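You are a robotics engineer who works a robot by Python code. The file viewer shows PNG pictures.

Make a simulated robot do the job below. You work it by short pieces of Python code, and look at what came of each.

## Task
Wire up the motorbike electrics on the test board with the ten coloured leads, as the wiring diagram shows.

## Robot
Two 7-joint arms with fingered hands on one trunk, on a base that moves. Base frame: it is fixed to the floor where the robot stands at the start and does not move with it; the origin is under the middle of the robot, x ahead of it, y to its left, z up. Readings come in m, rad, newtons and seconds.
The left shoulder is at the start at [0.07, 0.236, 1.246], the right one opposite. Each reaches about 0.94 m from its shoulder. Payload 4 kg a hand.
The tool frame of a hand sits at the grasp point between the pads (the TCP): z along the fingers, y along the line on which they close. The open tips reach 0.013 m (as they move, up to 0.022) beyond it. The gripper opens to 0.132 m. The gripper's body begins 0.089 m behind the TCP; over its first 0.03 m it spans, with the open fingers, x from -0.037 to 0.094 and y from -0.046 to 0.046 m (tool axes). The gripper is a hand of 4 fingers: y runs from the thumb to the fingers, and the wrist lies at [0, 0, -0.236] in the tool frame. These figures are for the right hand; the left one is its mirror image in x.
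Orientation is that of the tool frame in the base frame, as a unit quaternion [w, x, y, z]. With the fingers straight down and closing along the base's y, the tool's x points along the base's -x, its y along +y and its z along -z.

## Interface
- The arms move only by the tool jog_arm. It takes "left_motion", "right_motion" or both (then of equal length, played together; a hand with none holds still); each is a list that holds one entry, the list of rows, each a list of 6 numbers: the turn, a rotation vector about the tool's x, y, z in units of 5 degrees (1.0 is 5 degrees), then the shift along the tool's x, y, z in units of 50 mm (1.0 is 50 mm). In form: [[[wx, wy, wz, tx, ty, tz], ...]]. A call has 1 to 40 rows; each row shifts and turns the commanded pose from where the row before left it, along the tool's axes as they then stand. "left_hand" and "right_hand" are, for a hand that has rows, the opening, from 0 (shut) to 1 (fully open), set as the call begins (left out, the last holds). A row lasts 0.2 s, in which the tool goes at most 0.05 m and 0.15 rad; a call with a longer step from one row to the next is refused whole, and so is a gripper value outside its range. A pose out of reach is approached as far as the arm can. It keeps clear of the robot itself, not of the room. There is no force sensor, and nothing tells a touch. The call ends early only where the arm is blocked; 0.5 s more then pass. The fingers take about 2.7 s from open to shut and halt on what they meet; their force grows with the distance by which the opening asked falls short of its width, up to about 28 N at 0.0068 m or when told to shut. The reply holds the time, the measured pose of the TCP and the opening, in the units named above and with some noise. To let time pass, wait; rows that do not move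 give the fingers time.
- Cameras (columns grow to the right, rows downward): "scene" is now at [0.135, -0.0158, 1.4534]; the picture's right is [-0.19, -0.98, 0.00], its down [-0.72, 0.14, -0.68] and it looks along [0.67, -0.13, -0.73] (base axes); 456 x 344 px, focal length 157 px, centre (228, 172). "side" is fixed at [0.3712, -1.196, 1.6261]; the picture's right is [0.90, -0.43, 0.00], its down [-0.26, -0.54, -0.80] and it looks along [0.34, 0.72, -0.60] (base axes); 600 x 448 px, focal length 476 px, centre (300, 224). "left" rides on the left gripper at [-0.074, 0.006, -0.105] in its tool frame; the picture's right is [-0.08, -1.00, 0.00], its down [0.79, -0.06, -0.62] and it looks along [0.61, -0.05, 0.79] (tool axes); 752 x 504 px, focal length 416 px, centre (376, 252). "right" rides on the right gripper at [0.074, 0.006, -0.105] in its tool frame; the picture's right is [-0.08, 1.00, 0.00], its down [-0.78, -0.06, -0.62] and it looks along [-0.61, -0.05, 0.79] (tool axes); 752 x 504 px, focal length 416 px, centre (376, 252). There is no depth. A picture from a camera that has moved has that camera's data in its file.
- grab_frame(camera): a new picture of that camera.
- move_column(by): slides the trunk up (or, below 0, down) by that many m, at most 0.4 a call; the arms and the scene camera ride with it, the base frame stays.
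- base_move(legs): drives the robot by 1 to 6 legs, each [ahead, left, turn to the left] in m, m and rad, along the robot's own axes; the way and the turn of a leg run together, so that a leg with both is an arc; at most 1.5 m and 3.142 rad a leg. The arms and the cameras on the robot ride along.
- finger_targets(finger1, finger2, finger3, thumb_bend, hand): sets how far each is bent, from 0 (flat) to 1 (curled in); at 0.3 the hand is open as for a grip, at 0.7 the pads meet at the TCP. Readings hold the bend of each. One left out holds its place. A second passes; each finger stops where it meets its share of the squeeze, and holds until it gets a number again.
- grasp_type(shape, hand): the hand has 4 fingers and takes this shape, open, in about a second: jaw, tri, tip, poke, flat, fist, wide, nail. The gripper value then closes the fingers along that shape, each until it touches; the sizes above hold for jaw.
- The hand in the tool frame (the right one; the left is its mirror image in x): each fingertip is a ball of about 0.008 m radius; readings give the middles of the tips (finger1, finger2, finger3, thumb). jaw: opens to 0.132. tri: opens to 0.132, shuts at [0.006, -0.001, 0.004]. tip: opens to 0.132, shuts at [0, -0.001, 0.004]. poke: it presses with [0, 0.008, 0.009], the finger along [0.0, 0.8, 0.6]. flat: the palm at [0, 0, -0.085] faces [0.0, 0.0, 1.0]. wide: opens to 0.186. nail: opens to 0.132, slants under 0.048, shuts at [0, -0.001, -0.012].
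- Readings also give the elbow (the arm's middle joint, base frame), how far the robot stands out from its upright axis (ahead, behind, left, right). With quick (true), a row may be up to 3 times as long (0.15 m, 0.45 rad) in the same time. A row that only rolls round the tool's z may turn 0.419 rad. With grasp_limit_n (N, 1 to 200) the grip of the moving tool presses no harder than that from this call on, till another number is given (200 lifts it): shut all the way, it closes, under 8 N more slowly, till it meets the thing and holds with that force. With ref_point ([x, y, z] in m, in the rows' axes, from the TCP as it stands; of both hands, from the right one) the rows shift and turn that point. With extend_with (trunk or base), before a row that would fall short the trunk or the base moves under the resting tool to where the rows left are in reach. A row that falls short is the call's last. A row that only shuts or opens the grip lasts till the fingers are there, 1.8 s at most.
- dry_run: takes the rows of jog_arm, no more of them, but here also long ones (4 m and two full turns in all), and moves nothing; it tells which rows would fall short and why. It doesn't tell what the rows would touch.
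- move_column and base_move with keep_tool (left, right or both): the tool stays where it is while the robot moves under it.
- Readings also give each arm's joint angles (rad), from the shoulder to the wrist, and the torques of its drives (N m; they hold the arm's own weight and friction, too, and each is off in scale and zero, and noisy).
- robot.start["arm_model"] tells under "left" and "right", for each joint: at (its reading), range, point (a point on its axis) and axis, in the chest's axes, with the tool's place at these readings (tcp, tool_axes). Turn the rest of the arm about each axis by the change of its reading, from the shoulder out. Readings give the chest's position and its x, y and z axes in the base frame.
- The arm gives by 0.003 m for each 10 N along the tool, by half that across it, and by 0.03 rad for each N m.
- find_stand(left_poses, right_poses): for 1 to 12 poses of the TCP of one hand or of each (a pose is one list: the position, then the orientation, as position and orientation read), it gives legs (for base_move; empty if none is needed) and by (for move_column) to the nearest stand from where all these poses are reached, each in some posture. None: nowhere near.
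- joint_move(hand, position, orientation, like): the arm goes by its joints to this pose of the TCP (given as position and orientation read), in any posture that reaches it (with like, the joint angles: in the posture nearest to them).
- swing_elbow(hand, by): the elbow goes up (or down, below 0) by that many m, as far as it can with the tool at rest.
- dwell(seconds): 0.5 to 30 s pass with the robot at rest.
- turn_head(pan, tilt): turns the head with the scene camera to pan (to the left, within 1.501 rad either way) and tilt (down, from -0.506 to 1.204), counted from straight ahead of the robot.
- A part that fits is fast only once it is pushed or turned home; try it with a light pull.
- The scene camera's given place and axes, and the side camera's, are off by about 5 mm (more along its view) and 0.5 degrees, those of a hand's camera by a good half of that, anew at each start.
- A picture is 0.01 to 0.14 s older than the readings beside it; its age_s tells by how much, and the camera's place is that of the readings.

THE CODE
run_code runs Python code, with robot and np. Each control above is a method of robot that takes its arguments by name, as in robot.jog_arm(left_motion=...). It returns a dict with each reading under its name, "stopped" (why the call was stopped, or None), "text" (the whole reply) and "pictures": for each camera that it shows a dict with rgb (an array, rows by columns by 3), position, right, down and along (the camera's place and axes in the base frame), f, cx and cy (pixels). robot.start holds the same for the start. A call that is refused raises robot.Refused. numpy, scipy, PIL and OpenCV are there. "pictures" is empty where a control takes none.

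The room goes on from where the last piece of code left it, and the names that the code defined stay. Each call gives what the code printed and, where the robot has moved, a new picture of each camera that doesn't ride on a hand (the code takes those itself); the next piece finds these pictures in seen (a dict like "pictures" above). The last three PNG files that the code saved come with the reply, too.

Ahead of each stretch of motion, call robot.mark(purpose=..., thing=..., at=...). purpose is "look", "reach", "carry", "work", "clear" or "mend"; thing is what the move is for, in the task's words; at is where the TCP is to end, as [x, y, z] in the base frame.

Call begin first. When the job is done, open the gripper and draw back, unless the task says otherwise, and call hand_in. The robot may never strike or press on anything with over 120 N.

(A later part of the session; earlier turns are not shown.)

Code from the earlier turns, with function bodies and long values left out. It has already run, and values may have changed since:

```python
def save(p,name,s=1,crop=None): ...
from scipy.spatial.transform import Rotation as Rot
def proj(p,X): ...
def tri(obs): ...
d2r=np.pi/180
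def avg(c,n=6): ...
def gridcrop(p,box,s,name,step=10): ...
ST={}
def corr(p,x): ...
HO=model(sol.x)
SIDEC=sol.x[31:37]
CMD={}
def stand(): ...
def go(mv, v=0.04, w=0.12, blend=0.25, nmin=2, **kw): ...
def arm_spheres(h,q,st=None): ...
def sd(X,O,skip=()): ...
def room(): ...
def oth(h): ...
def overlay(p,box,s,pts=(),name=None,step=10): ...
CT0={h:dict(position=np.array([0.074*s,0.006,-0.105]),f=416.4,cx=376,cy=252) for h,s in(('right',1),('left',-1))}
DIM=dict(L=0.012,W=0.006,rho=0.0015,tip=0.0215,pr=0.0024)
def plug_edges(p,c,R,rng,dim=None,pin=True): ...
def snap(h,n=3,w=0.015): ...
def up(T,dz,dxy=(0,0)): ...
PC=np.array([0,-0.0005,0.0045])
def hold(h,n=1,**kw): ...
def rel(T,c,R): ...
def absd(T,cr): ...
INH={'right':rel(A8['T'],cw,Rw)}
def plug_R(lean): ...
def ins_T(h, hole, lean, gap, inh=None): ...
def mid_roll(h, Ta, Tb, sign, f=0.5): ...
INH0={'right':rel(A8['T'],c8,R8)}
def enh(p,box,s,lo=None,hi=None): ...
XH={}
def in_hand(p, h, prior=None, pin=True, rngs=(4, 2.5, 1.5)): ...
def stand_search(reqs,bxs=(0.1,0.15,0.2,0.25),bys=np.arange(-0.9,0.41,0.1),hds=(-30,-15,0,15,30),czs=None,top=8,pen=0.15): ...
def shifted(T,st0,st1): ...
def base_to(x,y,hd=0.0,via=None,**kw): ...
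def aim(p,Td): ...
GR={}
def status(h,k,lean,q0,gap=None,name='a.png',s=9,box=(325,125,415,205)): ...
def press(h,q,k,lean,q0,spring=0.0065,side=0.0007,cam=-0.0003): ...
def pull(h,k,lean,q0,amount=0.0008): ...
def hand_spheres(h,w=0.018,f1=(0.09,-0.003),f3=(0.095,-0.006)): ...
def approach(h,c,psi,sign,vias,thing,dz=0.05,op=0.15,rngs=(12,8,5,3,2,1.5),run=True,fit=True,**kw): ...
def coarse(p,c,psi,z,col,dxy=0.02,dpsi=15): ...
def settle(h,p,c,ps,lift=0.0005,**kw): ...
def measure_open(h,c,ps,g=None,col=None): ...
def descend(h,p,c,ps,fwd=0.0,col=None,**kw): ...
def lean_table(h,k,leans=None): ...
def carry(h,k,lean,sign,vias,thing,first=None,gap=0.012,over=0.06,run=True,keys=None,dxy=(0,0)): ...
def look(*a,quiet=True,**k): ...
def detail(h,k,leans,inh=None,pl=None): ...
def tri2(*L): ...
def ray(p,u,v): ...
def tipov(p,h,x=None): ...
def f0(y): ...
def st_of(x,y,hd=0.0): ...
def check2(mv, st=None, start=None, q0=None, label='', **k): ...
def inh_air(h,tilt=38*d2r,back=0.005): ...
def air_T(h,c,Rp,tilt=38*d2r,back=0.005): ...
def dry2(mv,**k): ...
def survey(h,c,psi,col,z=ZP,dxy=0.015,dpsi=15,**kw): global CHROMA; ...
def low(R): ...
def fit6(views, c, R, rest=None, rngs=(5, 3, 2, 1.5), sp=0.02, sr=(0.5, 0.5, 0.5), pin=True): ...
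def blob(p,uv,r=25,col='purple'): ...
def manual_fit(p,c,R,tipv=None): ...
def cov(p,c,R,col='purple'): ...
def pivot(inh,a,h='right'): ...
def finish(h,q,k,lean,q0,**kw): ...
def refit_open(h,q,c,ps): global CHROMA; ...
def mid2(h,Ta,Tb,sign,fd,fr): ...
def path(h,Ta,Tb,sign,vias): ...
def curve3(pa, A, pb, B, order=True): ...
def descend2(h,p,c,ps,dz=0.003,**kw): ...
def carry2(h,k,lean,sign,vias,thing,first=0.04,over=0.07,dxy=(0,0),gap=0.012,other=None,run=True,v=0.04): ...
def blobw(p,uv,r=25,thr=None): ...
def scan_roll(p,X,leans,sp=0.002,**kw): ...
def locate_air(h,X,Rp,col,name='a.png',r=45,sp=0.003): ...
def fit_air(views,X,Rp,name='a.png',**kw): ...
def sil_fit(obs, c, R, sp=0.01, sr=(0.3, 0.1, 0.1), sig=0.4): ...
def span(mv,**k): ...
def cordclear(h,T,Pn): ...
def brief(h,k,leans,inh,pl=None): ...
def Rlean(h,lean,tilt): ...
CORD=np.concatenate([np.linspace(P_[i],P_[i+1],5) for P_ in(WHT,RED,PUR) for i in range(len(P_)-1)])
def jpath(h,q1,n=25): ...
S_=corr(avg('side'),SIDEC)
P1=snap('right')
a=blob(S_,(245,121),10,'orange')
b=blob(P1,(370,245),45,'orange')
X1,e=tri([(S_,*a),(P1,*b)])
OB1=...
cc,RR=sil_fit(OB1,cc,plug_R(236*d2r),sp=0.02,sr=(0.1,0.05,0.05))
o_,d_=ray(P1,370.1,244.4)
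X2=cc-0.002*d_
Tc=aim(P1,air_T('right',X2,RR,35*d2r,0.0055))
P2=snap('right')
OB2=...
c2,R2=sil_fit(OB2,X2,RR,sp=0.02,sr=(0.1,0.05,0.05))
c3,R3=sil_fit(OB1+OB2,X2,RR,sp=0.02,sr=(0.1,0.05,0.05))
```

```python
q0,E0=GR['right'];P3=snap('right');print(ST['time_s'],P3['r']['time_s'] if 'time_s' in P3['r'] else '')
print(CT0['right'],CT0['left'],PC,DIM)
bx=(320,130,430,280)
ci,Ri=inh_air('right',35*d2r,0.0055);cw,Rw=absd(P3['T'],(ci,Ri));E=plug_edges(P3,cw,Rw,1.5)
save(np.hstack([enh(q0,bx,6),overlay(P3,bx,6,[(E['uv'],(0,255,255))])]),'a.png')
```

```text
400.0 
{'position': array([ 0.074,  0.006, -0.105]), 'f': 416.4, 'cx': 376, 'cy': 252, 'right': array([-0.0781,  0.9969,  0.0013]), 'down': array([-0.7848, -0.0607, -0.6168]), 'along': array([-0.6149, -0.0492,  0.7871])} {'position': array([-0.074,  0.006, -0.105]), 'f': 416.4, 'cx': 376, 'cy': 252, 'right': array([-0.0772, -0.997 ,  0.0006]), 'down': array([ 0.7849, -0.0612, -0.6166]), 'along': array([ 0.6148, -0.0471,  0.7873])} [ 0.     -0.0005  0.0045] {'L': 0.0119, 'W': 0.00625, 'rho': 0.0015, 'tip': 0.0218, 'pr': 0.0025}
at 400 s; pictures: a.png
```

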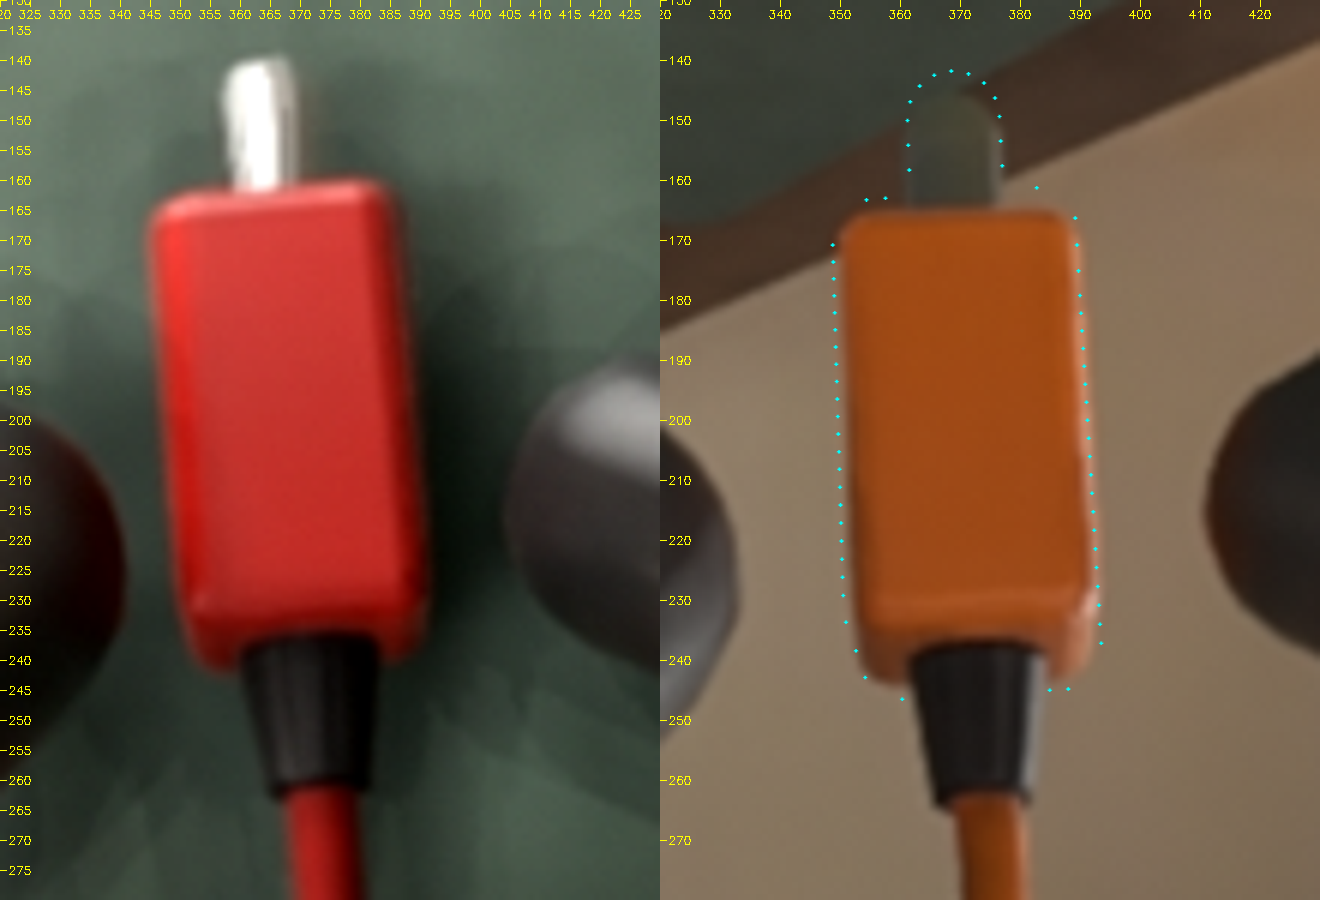

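```python
o_,d_=ray(P2,371,204);X3=c2-0.0015*d_
Rf=Rot.from_matrix([RR,R2]).mean().as_matrix()
Tc=aim(P3,air_T('right',X3,Rf,35*d2r,0.0055));print(np.round((Tc[0]-CMD['right'][0])*1000,1));go({'right':[Tc]},v=0.006)
P4=snap('right');cw,Rw=absd(P4['T'],(ci,Ri));E=plug_edges(P4,cw,Rw,1.5)
save(np.hstack([enh(P4,bx,6),overlay(P4,bx,6,[(E['uv'],(0,255,255))])]),'a.png')
```

```text
[ 3.2  4.4 -2.1]
right 2 rows; err mm [-0.1 -2.   0.4] deg [ 0.06 -0.06 -0.12] q [1.473, 0.284, -1.663, 1.456, -0.822, 0.005, -0.208]
at 401 s; pictures: scene, side, a.png
```

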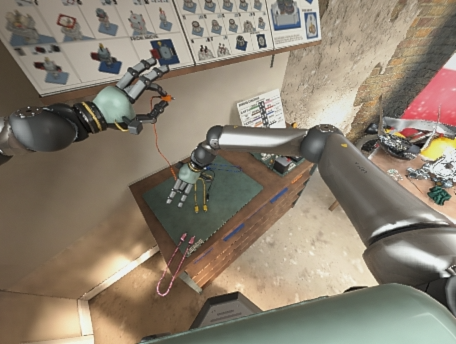

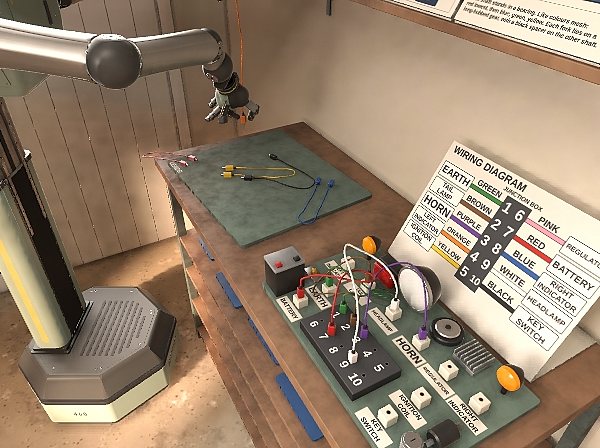

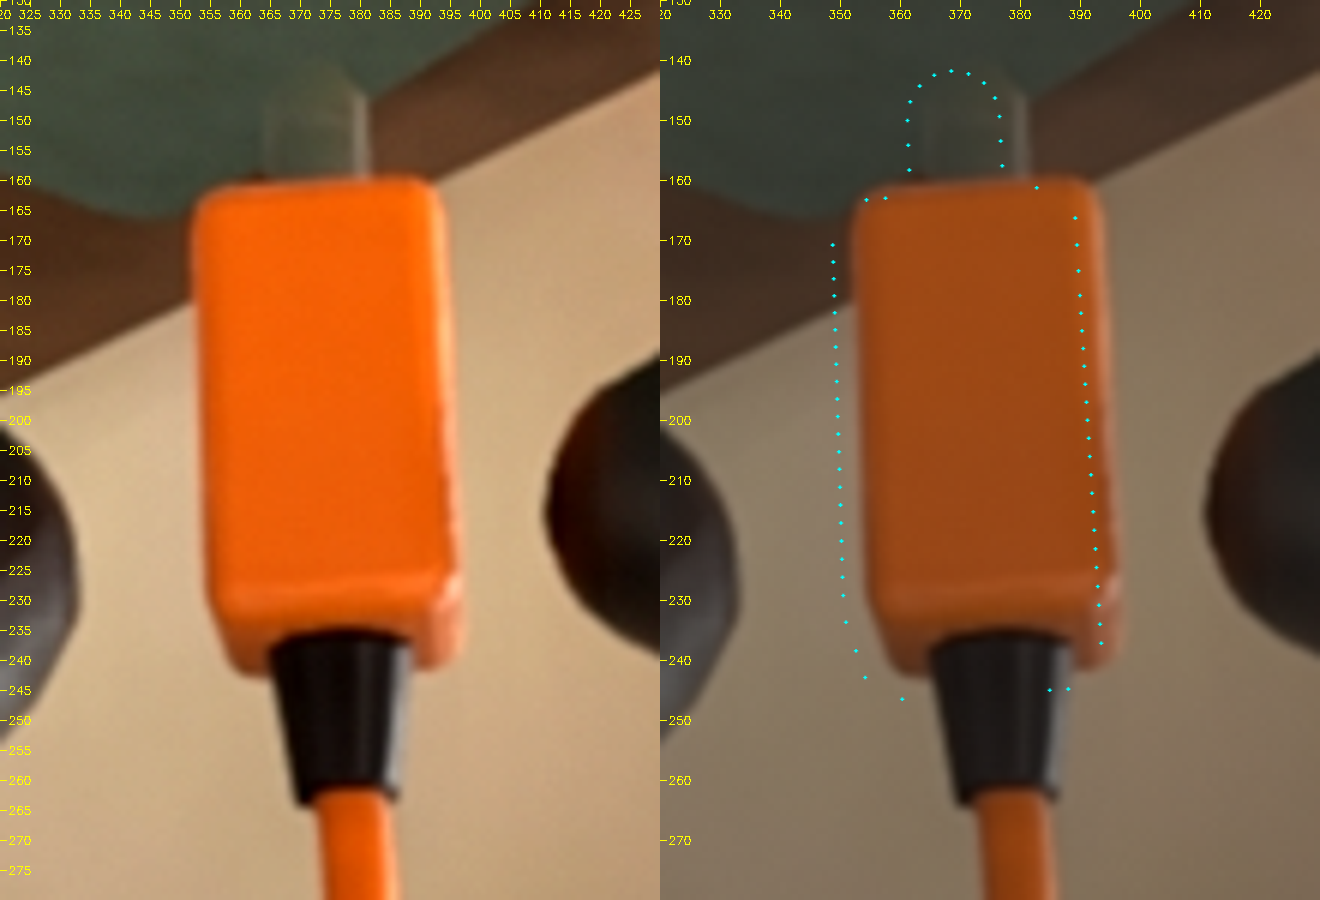

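```python
OB4=[(P4,'f',(352.0,167),182),(P4,'r',(354.4,228),182),(P4,'f',(394.0,165),3),(P4,'r',(397.2,226),3),(P4,'f',(373,159.9),93),(P4,'r',(362,242.9),270)]
c4,R4=sil_fit(OB4,X3,Rf,sp=0.02,sr=(0.1,0.03,0.05));c0,R0_=rel(P4['T'],c4,R4);print('pinch in plug frame',np.round(R0_.T@(PC-c0)*1000,1))
hold('right',1,right_hand=0.02);P5=snap('right');print(ST['right_opening'],np.round(ST['right_fingertips'],4))
cw,Rw=absd(P5['T'],(c0,R0_));E=plug_edges(P5,cw,Rw,1.5)
save(np.hstack([enh(P5,bx,6),overlay(P5,bx,6,[(E['uv'],(0,255,255))])]),'a.png')
```

```text
at [0.7877 0.0751 1.0314] axis [ 0.018 -0.022 -1.   ] face 230.1 res [-0.8 -0.2 -0.7 -0.3  0.5  0.5] sd [0.6 0.5 0.3 5.7 1.7 0.3]
pinch in plug frame [-6.4  1.1  0.2]
0.0095 [[ 0.0234  0.0939 -0.0037]
 [ 0.0002  0.0108  0.0049]
 [-0.024   0.0953 -0.005 ]
 [ 0.     -0.0121  0.0026]]
at 403 s; pictures: scene, side, a.png
```

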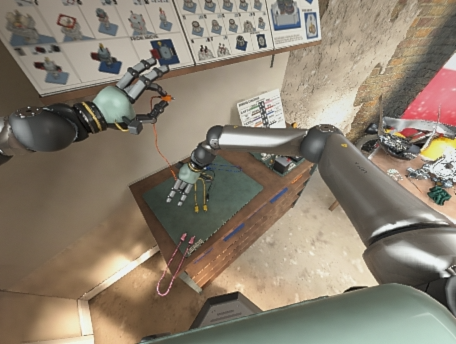

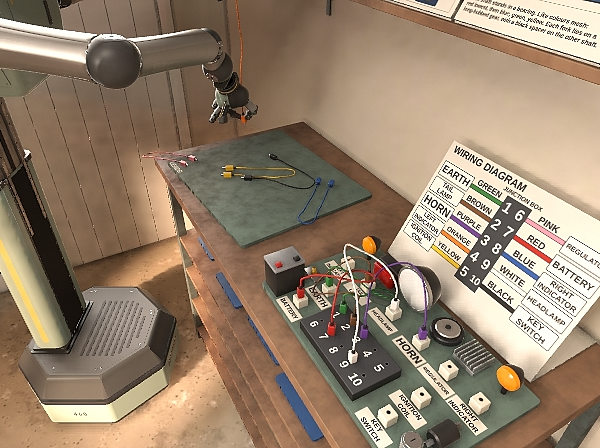

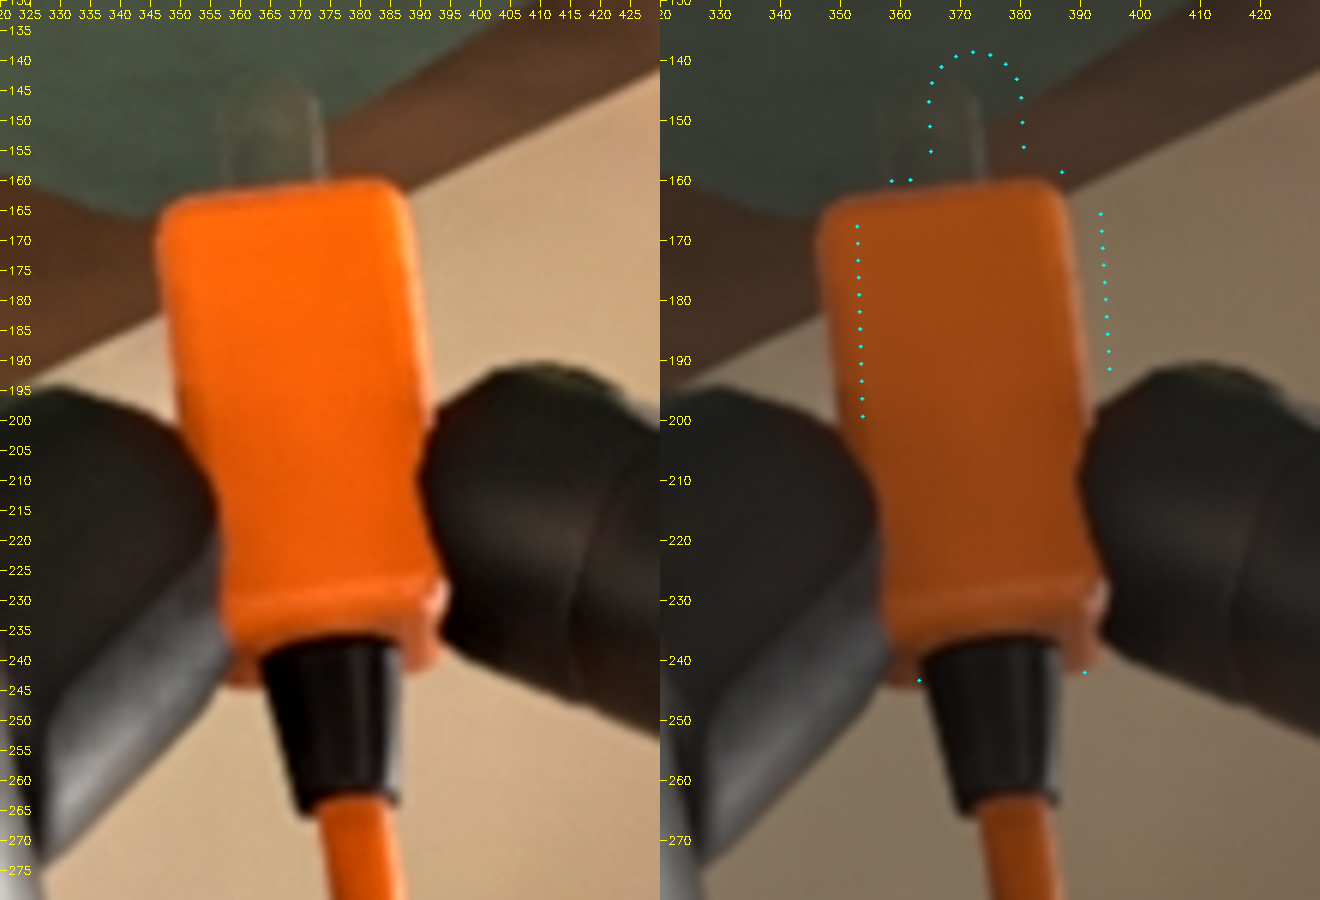

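```python
OB5=[(P5,'f',(346.1,170),186),(P5,'f',(388.6,166),6),(P5,'r',(394.8,228),5),(P5,'f',(368,160.9),96),(P5,'r',(361,244.5),270),(P5,'p',(365,141.3),96)]
c5,R5=sil_fit(OB5,cw,Rw,sp=0.003,sr=(0.05,0.03,0.1));c0,R0_=rel(P5['T'],c5,R5);print('pinch in plug frame',np.round(R0_.T@(PC-c0)*1000,1))
INH0['right']=INH['right']=(c0,R0_);XH['right']=np.zeros(6)
pL=snap('left');cl,Rl,E=in_hand(pL,'left');print(np.round(E['x']*[1e3,1e3,1e3,57,57,57],1),E['rms'],E['bias'])
save(overlay(pL,bx,6,[(E['e'],(255,0,0)),(E['uv'],(0,255,255))]),'a.png')
S_=corr(avg('side',10),SIDEC);gridcrop(S_,(260,220,460,420),6,'b.png',10)
for hh in('left','right'):
    c0,R0_=INH[hh];print(hh,'tilt',np.degrees(np.arccos(R0_[2,0])),np.round(R0_.T@(PC-c0)*1000,1))
detail('left','LIND',range(90,181,10),INH['left']);detail('right','J4',range(250,341,10),INH['right'])
```

```text
at [0.789  0.075  1.0317] axis [ 0.079 -0.039 -0.996] face 230.4 res [-1.3 -1.2 -0.   0.2  0.5  0.3] sd [0.5 0.6 0.3 2.8 1.  0.4]
pinch in plug frame [-6.4  0.2  0.6]
[-0.6  1.3 -0.  -2.6  0.  -0.8] 0.372847304836231 -0.12328747224533047
left tilt 40.28392426468116 [-5.1 -1.   3. ]
right tilt 34.70137554950185 [-6.4  0.2  0.6]
l LIND 90 (np.float64(-0.0112), 'lind') {} later: {}
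l LIND 100 (np.float64(-0.0058), 'stud') {} later: {}
l LIND 110 (np.float64(-0.0057), 'stud') {} later: {}
l LIND 120 (np.float64(0.0026), 'battery') {'EARTH': 2} later: {}
l LIND 130 (np.float64(0.0071), 'sEARTH') {'EARTH': 1} later: {}
l LIND 140 (np.float64(-0.005), 'sEARTH') {'EARTH': 0} later: {}
l LIND 150 (np.float64(-0.0045), 'sEARTH') {'EARTH': -10} later: {}
l LIND 160 (np.float64(-0.011), 'battery') {'EARTH': -8} later: {}
l LIND 170 (np.float64(-0.0142), 'battery') {'TAIL': 1, 'EARTH': -1} later: {}
l LIND 180 (np.float64(-0.0215), 'term') {'TAIL': -7} later: {}
r J4 250 (np.float64(0.0012), 'jbox') {'J9': 1} later: {}
r J4 260 (np.float64(0.0012), 'jbox') {'J9': 3} later: {'J5': 1}
r J4 270 (np.float64(0.0012), 'jbox') {} later: {'J5': 0, 'J10': 0}
r J4 280 (np.float64(0.0012), 'jbox') {} later: {'J5': 0, 'J10': -3}
r J4 290 (np.float64(0.0012), 'jbox') {} later: {'J10': -2}
r J4 300 (np.float64(0.0012), 'jbox') {} later: {}
r J4 310 (np.float64(0.003), 'jbox') {} later: {}
r J4 320 (np.float64(0.0085), 'jbox') {} later: {'J5': 0}
r J4 330 (np.float64(0.0086), 'jbox') {} later: {'J5': -4}
r J4 340 (np.float64(0.0086), 'jbox') {'J3': 2} later: {'J5': -7}
at 403 s; pictures: a.png, b.png
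```

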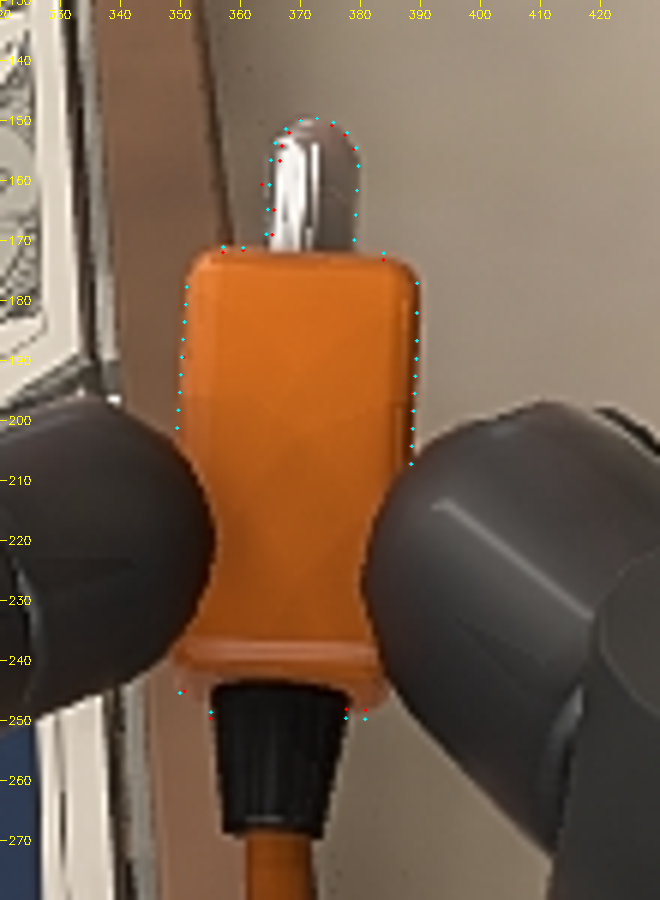

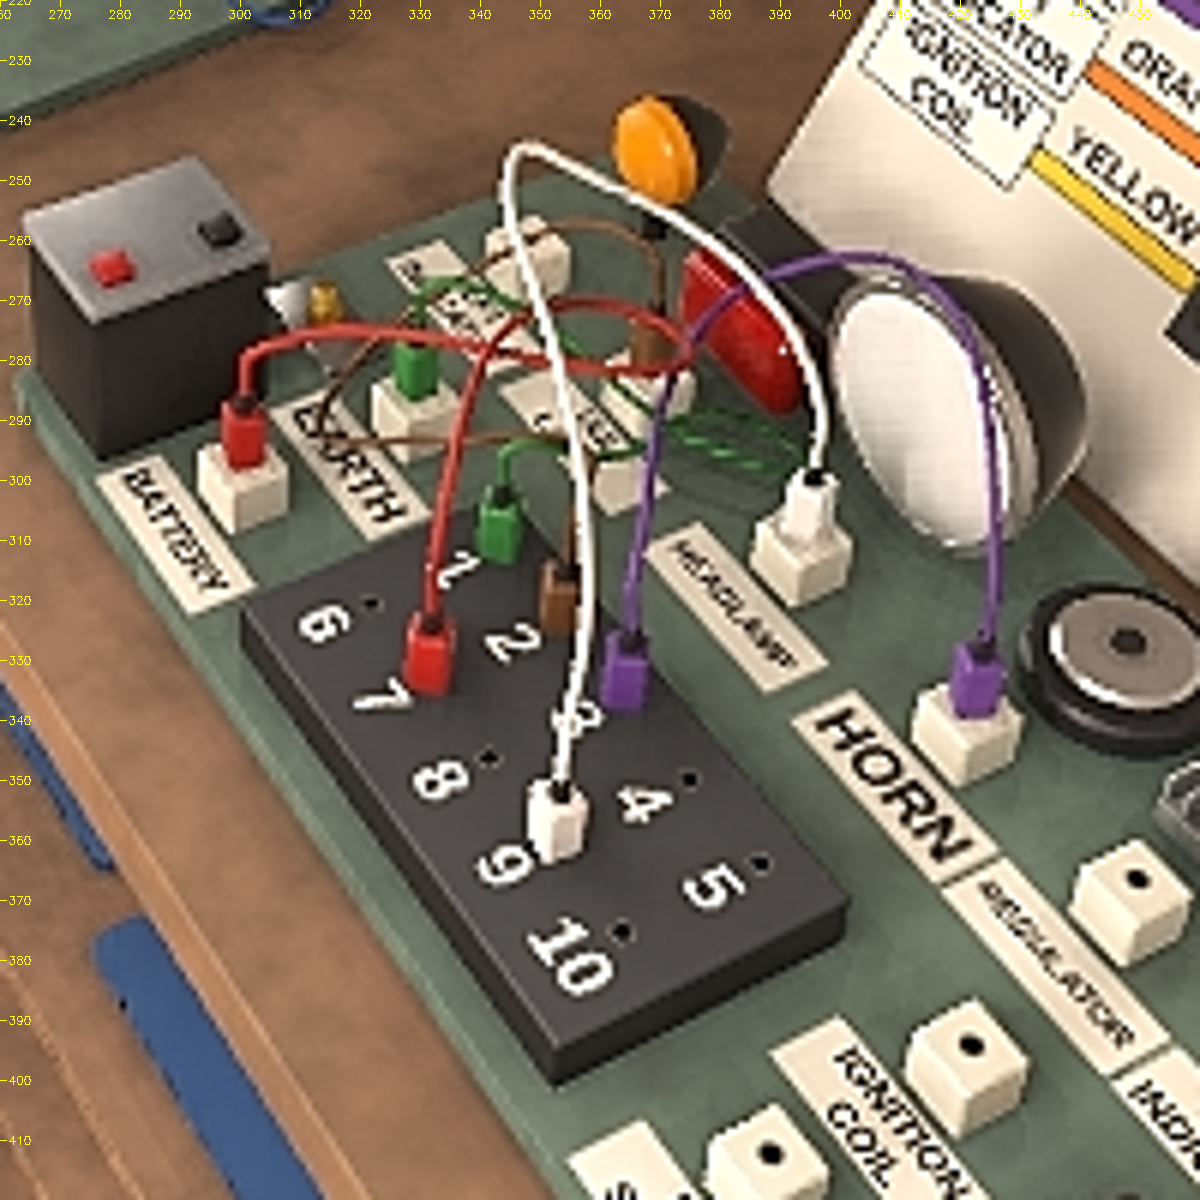

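```python
print({k:v for k,v in ST.items() if 'bend' in k or 'finger' in k})
detail('left','LIND',range(114,138,3),INH['left'])
print(np.round(CORD[::4],3).tolist())
for l in (270,290,305):
    print(l);stand_search([('left',ins_T('left',HO['LIND'],126*d2r,0.0)),('right',ins_T('right',HO['J4'],l*d2r,0.0))],bxs=(0.15,0.18,0.21),bys=np.arange(-0.8,-0.4,0.05),hds=(-20,-10,0,10),top=4,pen=0.05)
```

```text
{'left_bend': [0.27, 0.68, 0.27, 0.67], 'left_fingertips': [[-0.0236, 0.077, 0.0042], [0.0002, 0.0123, 0.0034], [0.0239, 0.0774, 0.0041], [0.0008, -0.0131, 0.0025]], 'right_bend': [0.09, 0.68, 0.09, 0.67], 'right_fingertips': [[0.0234, 0.0939, -0.0037], [0.0002, 0.0108, 0.0049], [-0.024, 0.0953, -0.005], [0.0, -0.0121, 0.0026]]}
l LIND 114 (np.float64(-0.0015), 'stud') {} later: {}
l LIND 117 (np.float64(0.0012), 'stud') {'EARTH': 2} later: {}
l LIND 120 (np.float64(0.0026), 'battery') {'EARTH': 2} later: {}
l LIND 123 (np.float64(0.0033), 'battery') {'EARTH': 2} later: {}
l LIND 126 (np.float64(0.006), 'battery') {'EARTH': 1} later: {}
l LIND 129 (np.float64(0.0084), 'sEARTH') {'EARTH': 0} later: {}
l LIND 132 (np.float64(0.0044), 'sEARTH') {'EARTH': 2} later: {}
l LIND 135 (np.float64(0.0006), 'sEARTH') {} later: {}
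[[0.69, -0.747, 0.952], [0.7, -0.735, 1.0], [0.722, -0.694, 1.045], [0.75, -0.645, 1.08], [0.78, -0.612, 1.09], [0.81, -0.62, 1.06], [0.828, -0.66, 0.99], [0.83, -0.669, 0.962], [0.688, -0.667, 0.976], [0.702, -0.65, 1.005], [0.74, -0.62, 1.02], [0.79, -0.62, 1.01], [0.76, -0.635, 1.018], [0.72, -0.607, 1.005], [0.686, -0.572, 0.981], [0.738, -0.708, 0.952], [0.762, -0.684, 1.005], [0.772, -0.674, 1.012], [0.784, -0.663, 1.02], [0.798, -0.651, 1.03], [0.817, -0.637, 1.04], [0.837, -0.631, 1.048], [0.862, -0.637, 1.049], [0.87, -0.668, 1.044], [0.868, -0.704, 1.036], [0.861, -0.724, 1.022], [0.851, -0.742, 1.002], [0.843, -0.752, 0.983], [0.838, -0.758, 0.964], [0.836, -0.759, 0.951]]
270
[  0.16  -0.45 -10.     1.38] [0.88 0.5 ] [ 1.2  0.6 -1.6  1.5 -0.6 -0.2 -0.2] [ 1.5  0.5 -2.   0.8 -1.   0.9 -1.2]
[ 0.16 -0.45  0.    1.38] [0.78 0.5 ] [ 1.2  0.4 -1.5  1.3 -0.7 -0.1 -0.3] [ 1.4  0.8 -1.9  1.1 -1.   0.7 -1.2]
[  0.19  -0.5  -20.     1.38] [0.72 0.49] [ 0.6  1.  -0.9  1.8 -0.7 -0.3 -0.4] [ 1.4  0.2 -2.   0.9 -1.   0.8 -1.2]
[  0.16  -0.55 -20.     1.38] [0.79 0.49] [ 0.8  1.1 -1.2  1.7 -0.6 -0.1 -0.4] [ 1.4  0.1 -2.   0.7 -0.9  0.8 -1. ]
290
[  0.24  -0.75 -10.     1.38] [0.78 0.49] [ 0.8  1.3 -1.3  1.7 -0.6  0.2 -0.6] [ 1.4  0.1 -1.8  1.2 -1.   0.5 -1. ]
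[  0.23  -0.7  -10.     1.38] [0.73 0.48] [ 0.8  1.3 -1.2  1.8 -0.6  0.  -0.5] [ 1.4  0.2 -1.9  1.2 -1.   0.5 -1.1]
[  0.2   -0.7  -10.     1.38] [0.83 0.48] [ 0.9  1.2 -1.2  1.7 -0.6  0.1 -0.5] [ 1.4  0.1 -1.9  1.  -1.   0.7 -1.1]
[ 0.24 -0.8   0.    1.38] [0.81 0.49] [ 1.1  1.1 -1.5  1.5 -0.7  0.3 -0.7] [ 1.3  0.3 -1.7  1.3 -1.   0.4 -0.9]
305
[ 0.24 -0.8   0.    1.38] [0.81 0.48] [ 1.1  1.1 -1.5  1.5 -0.7  0.3 -0.7] [ 1.4  0.2 -1.9  1.1 -1.   0.6 -1.1]
[ 0.24 -0.75  0.    1.38] [0.81 0.48] [ 1.1  1.1 -1.5  1.6 -0.7  0.2 -0.6] [ 1.5  0.3 -1.9  1.2 -1.   0.6 -1.2]
[ 0.21 -0.75  0.    1.38] [0.8  0.47] [ 1.1  1.  -1.5  1.5 -0.7  0.2 -0.6] [ 1.5  0.2 -2.   1.  -1.   0.7 -1.2]
[ 0.23 -0.7   0.    1.38] [0.82 0.47] [ 1.3  1.  -1.7  1.7 -0.5  0.1 -0.4] [ 1.5  0.4 -2.   1.2 -1.   0.7 -1.2]
at 403 s; pictures: none, as the robot has not moved
```

```python
LL,LR=126*d2r,292*d2r
B_=(0.21,-0.70,-6*d2r);st1=st_of(*B_);st0=stand();print(st0,st1)
TLf=ins_T('left',HO['LIND'],LL,0.012);TRf=ins_T('right',HO['J4'],LR,0.012)
RL1=(np.array([0.79,-0.45,1.17]),TLf[1]);RR1=(np.array([0.73,-0.77,1.18]),ins_T('right',HO['J4'],280*d2r,0.012)[1])
RL0=shifted(RL1,st1,st0);RR0=shifted(RR1,st1,st0);print(RL0[0],RR0[0])
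Ta=CMD['left']
mv={'left':path('left',Ta,RL0,+1,[((0.80,0.14,1.34),0.45,0.45)])+[RL0],'right':[(np.array([0.77,0.0,1.11]),mid_roll('right',CMD['right'],RR0,0,0.4)),RR0]}
Q=check2(mv);span(mv);dry2(mv)
O=room()
for t in np.linspace(0,1,11):
    st=tuple(np.array(st0)*(1-t)+np.array(st1)*t);o=[]
    for hh in('left','right'):
        S=arm_spheres(hh,Q[hh],st);o+=[sd(S,O),round((np.linalg.norm(S[:,None,:3]-CORD[None],axis=2)-S[:,3:4]).min(),3)]
    print(round(t,1),o)
check2({'left':[up(TLf,0.06),TLf],'right':[up(TRf,0.06),TRf]},st1,{'left':RL1,'right':RR1},Q)
```

```text
(0.1971, 0.2189, -0.442, 1.3755) (0.21320000000000003, -0.6999, -0.10471975511965978, 1.3755)
[0.8241 0.2638 1.17  ] [ 0.6616 -0.0183  1.18  ]
 left 14 rows err 0.0000 margin 0.31 room 0.064 shelf @11 end 0.068 shelf q [ 1.6   1.39 -1.49  1.93 -1.    0.29 -0.27]
 right 14 rows err 0.0000 margin 0.52 room 0.140 mat @1 end 0.228 shelf q [ 1.9   0.54 -1.87  1.62 -0.94  0.7  -0.55]
   arm-arm 0.116 @0 end 0.239
  span now 0.371 max 0.360 end 0.326
14 rows: every row is in reach
0.0 [(np.float64(0.0684), 'shelf'), np.float64(0.822), (np.float64(0.2279), 'shelf'), np.float64(0.473)]
0.1 [(np.float64(0.0686), 'shelf'), np.float64(0.752), (np.float64(0.2184), 'shelf'), np.float64(0.403)]
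0.2 [(np.float64(0.0782), 'shelf'), np.float64(0.682), (np.float64(0.2095), 'shelf'), np.float64(0.331)]
0.3 [(np.float64(0.0886), 'shelf'), np.float64(0.612), (np.float64(0.2011), 'shelf'), np.float64(0.261)]
0.4 [(np.float64(0.0997), 'shelf'), np.float64(0.542), (np.float64(0.1932), 'shelf'), np.float64(0.198)]
0.5 [(np.float64(0.1115), 'shelf'), np.float64(0.474), (np.float64(0.1858), 'shelf'), np.float64(0.146)]
0.6 [(np.float64(0.1239), 'shelf'), np.float64(0.402), (np.float64(0.179), 'shelf'), np.float64(0.119)]
0.7 [(np.float64(0.1371), 'shelf'), np.float64(0.33), (np.float64(0.1728), 'shelf'), np.float64(0.099)]
0.8 [(np.float64(0.1509), 'shelf'), np.float64(0.26), (np.float64(0.1672), 'shelf'), np.float64(0.073)]
0.9 [(np.float64(0.1646), 'shelf'), np.float64(0.194), (np.float64(0.1622), 'shelf'), np.float64(0.097)]
1.0 [(np.float64(0.1735), 'term'), np.float64(0.136), (np.float64(0.1577), 'shelf'), np.float64(0.135)]
 left 8 rows err 0.0000 margin 0.50 room 0.016 battery @6 end 0.014 lind q [ 1.22  1.15 -1.67  1.7  -0.53  0.11 -0.44]
 right 8 rows err 0.0000 margin 0.50 room 0.026 rJ3 @6 end 0.021 rJ9 q [ 1.54  0.27 -2.06  1.23 -0.79  0.68 -0.94]
   arm-arm 0.165 @5 end 0.165
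at 403 s; pictures: scene, side
```

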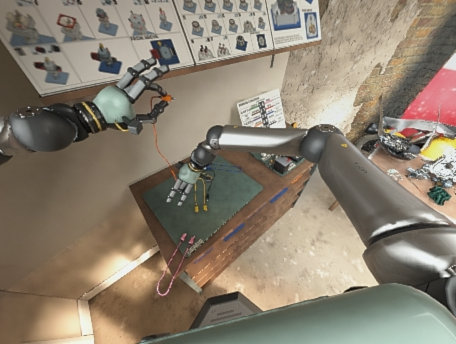

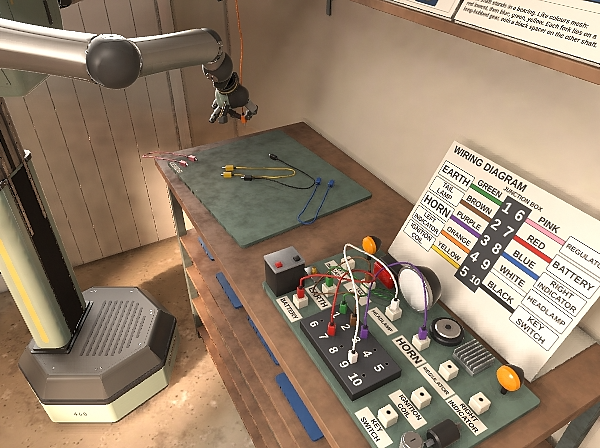

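```python
robot.mark(purpose='carry',thing='orange lead',at=[float(x) for x in TLf[0]])
r=go(mv,v=0.035,w=0.13)
pL=snap('left');pR=snap('right');save(np.hstack([pL['rgb'],pR['rgb']]),'b.png');print(ST['left_opening'],ST['right_opening'])
```

```text
left 15 rows; err mm [ 1.6  2.9 -2.5] deg [0.13 0.07 0.03] q [1.576, 1.401, -1.468, 1.939, -1.002, 0.284, -0.283]
right 15 rows; err mm [-0.1 -2.5  0.1] deg [ 0.16 -0.13 -0.13] q [1.758, 0.562, -1.642, 1.607, -1.145, 0.609, -0.639]
0.0102 0.0094
at 407 s; pictures: scene, side, b.png
```

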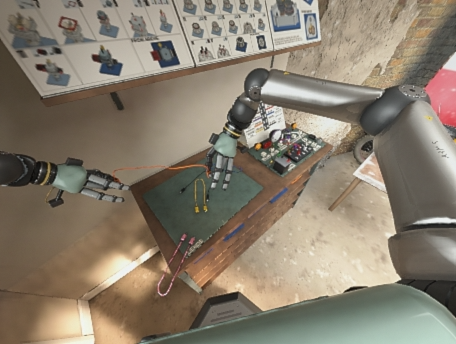

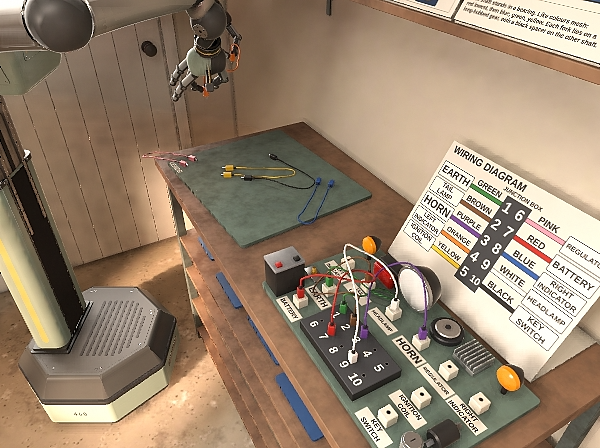

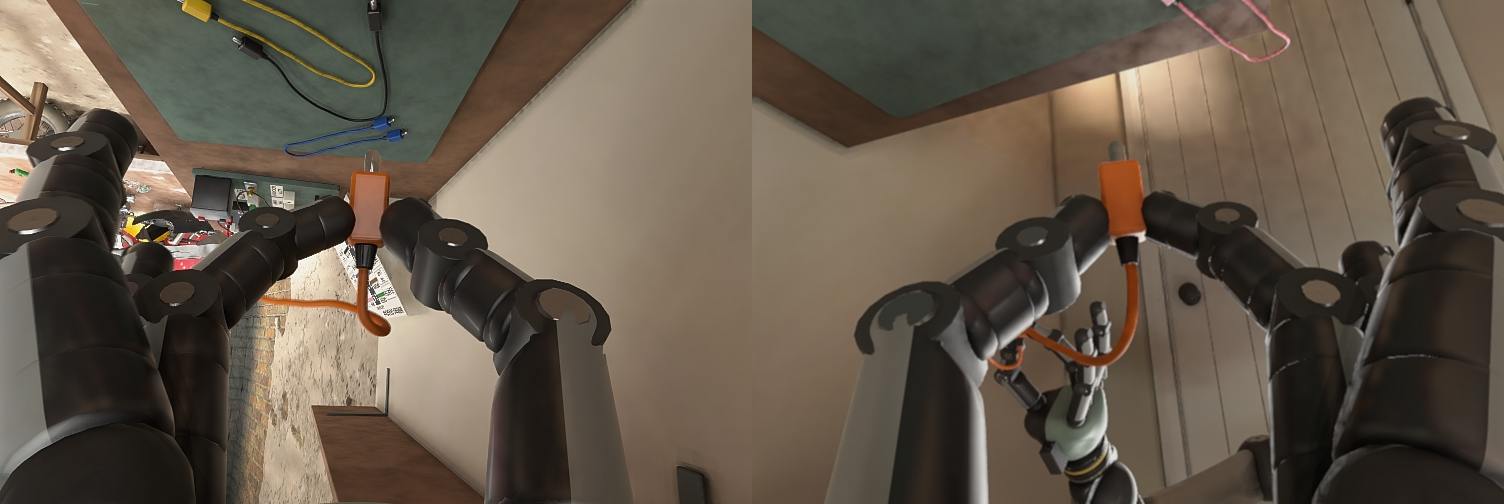

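```python
r=base_to(*B_);print(r['stopped'])
pL=snap('left');pR=snap('right');save(pL,'a.png',1.6);save(pR,'b.png',1.6);print(CMD['left'][0],CMD['right'][0])
S_=corr(avg('side',10),SIDEC);gridcrop(S_,(240,90,480,420),3.5,'c.png',20)
```

```text
base [0.2077, -0.6967, -0.119] t 411.9
None
[ 0.7916 -0.4538  1.169 ] [ 0.7267 -0.7773  1.1802]
at 412 s; pictures: scene, side, a.png, b.png, c.png
```

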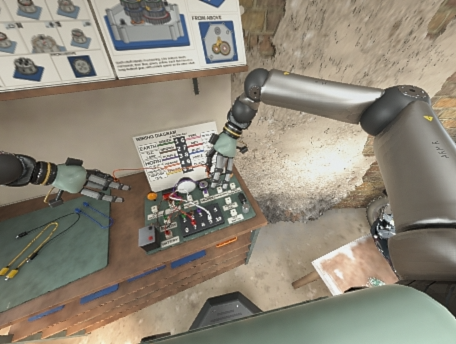

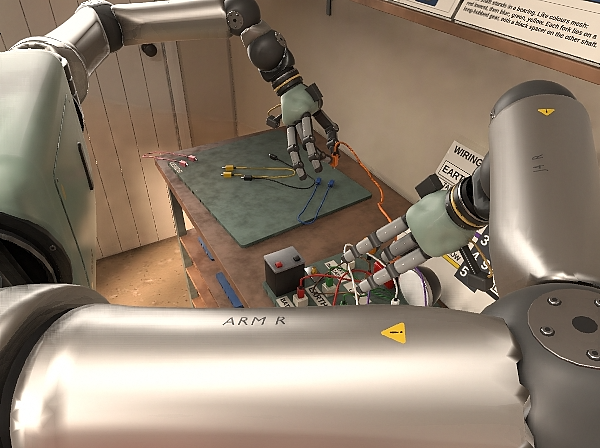

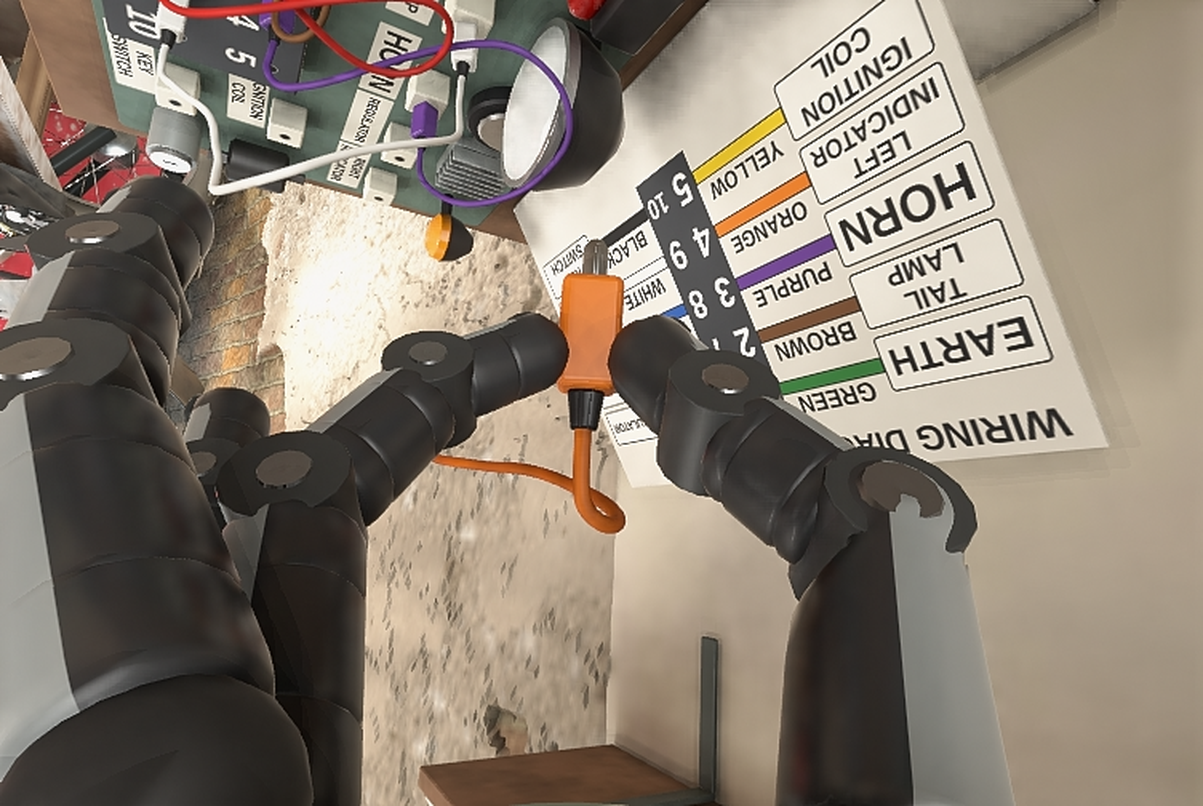

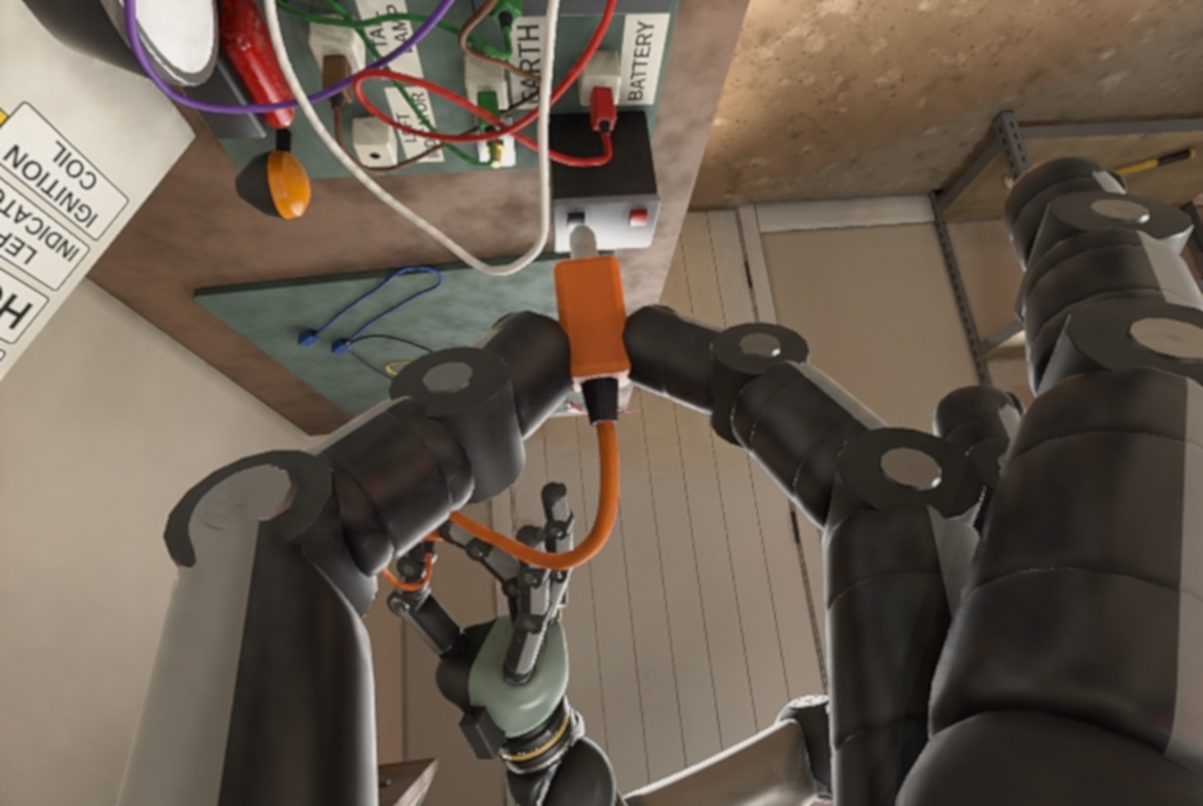

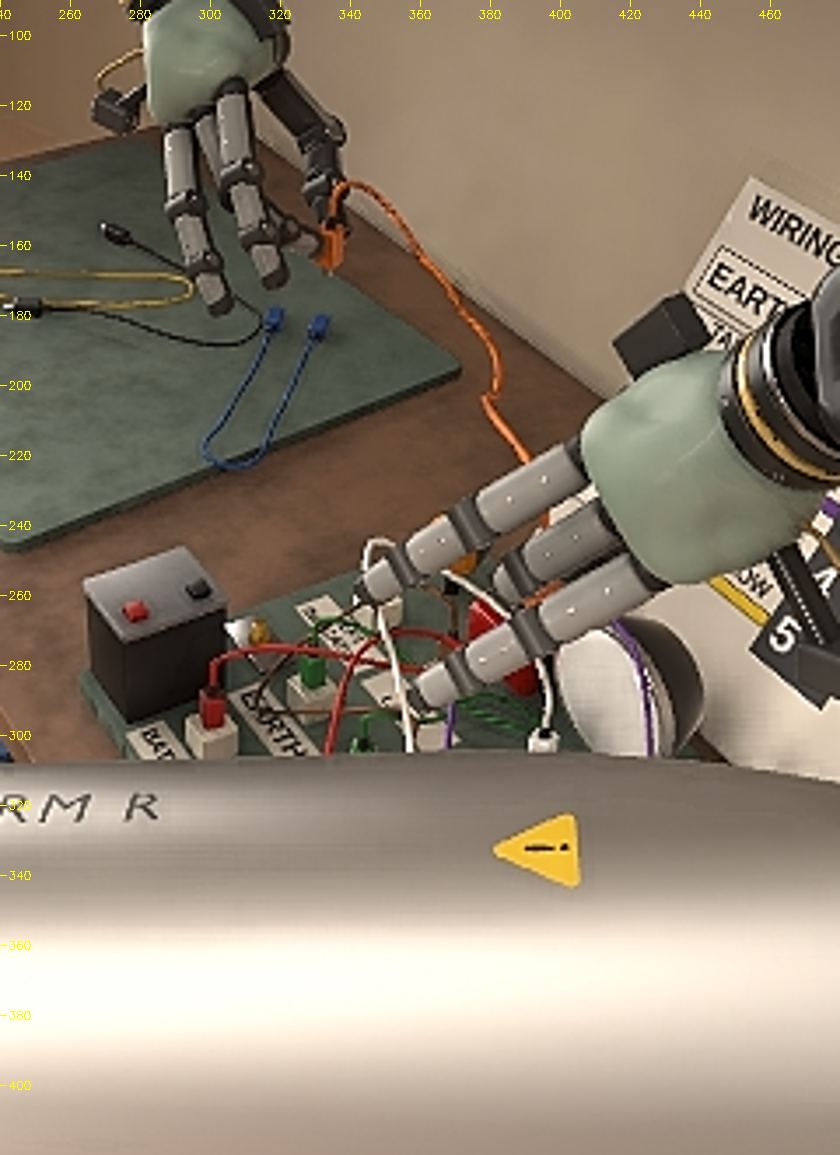

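```python
sp=lambda L:[(260+u/6,220+v/6) for u,v in L];rp=lambda L:[(u/1.6,v/1.6) for u,v in L]
Wt=curve3(pR,rp([(270,0),(300,100),(380,195),(490,270),(540,240),(548,100),(553,0)]),S_,sp([(563,780),(590,580),(575,400),(540,290),(508,190),(525,148),(640,205),(750,280),(815,380),(818,470)]))
print();Br=curve3(pR,rp([(337,105),(340,145),(370,167),(410,163),(460,135),(540,85),(500,65),(465,45)]),S_,sp([(657,320),(650,245),(590,222),(520,243),(440,295),(350,365),(322,420),(400,440),(540,437),(590,450),(570,520)]))
print();Gr=curve3(pR,rp([(490,130),(492,165),(460,152),(420,115),(385,65),(350,20)]),S_,sp([(418,335),(425,295),(460,285),(520,310),(580,350),(680,400),(790,460)]))
print();Rd=curve3(pR,rp([(607,150),(560,158),(480,115),(400,75),(360,85),(420,135),(520,125),(590,50)]),S_,sp([(245,390),(260,345),(350,330),(480,345),(620,372),(690,360),(650,320),(570,300),(500,330),(460,430),(432,600)]))
gridcrop(pR,(180,0,420,130),5,'a.png',10)
```

```text
(168.75, 0.0) [[0.955, -0.348, 0.609], [0.836, -0.655, 0.956]] 0.1
(187.5, 62.5) [[0.92, -0.354, 0.736], [0.92, -0.354, 0.736]] 0.6
(237.5, 121.875) [[0.824, -0.477, 0.93], [0.802, -0.591, 1.01], [0.802, -0.591, 1.01]] 0.3
(306.25, 168.75) [[0.748, -0.602, 1.061], [0.748, -0.602, 1.061]] 0.3
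(337.5, 150.0) [[0.726, -0.635, 1.066], [0.732, -0.724, 1.12]] 0.4
(342.5, 62.5) [[0.721, -0.681, 1.032], [0.721, -0.681, 1.032], [0.731, -0.774, 1.116], [0.731, -0.774, 1.116]] 0.0
(345.625, 0.0) [[0.718, -0.698, 1.0]] 0.4

(210.625, 65.625) [[0.83, -0.568, 0.934], [0.904, -0.291, 0.686], [0.904, -0.291, 0.686]] 0.2
(212.5, 90.625) [[0.83, -0.562, 0.956], [0.859, -0.449, 0.864]] 0.1
(231.25, 104.375) [[0.812, -0.565, 0.973], [0.82, -0.528, 0.946]] 0.0
(256.25, 101.875) [[0.781, -0.63, 1.021], [0.797, -0.523, 0.939]] 0.4
(287.5, 84.375) [[0.765, -0.502, 0.899]] 0.5
(337.5, 53.125) [[0.714, -0.58, 0.929]] 0.0
(312.5, 40.625) [[0.738, -0.617, 0.952]] 0.0
(290.625, 28.125) [[0.754, -0.634, 0.957]] 0.0

(306.25, 81.25) [[0.744, -0.642, 1.013]] 0.1
(307.5, 103.125) [[0.745, -0.563, 0.971], [0.745, -0.584, 0.987]] 0.0
(287.5, 95.0) [[0.765, -0.525, 0.932], [0.763, -0.558, 0.958]] 0.0
(262.5, 71.875) [[0.798, -0.455, 0.841], [0.783, -0.573, 0.945]] 0.0
(240.625, 40.625) [[0.794, -0.621, 0.956]] 0.6
(218.75, 12.5) [[0.805, -0.645, 0.955]] 0.6

(379.375, 93.75) [[0.675, -0.556, 0.956], [0.705, -0.701, 1.071], [0.713, -0.743, 1.105], [0.698, -0.668, 1.045]] 0.1
(350.0, 98.75) [[0.704, -0.554, 0.96], [0.708, -0.589, 0.987], [0.723, -0.719, 1.088]] 0.0
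(300.0, 71.875) [[0.753, -0.394, 0.788], [0.749, -0.621, 0.987], [0.749, -0.629, 0.993], [0.748, -0.698, 1.053], [0.75, -0.587, 0.957]] 0.1
(250.0, 46.875) [[0.808, -0.487, 0.834]] 0.5
(225.0, 53.125) [[0.948, 0.008, 0.378], [0.845, -0.446, 0.805], [0.808, -0.612, 0.961], [0.849, -0.43, 0.79]] 0.1
(262.5, 84.375) [[0.781, -0.595, 0.976], [0.783, -0.579, 0.964]] 0.0
(325.0, 78.125) [[0.721, -0.459, 0.854], [0.732, -0.655, 1.021], [0.735, -0.715, 1.072]] 0.0
(368.75, 31.25) [[0.697, -0.653, 0.978]] 0.1
at 412 s; pictures: a.png
```

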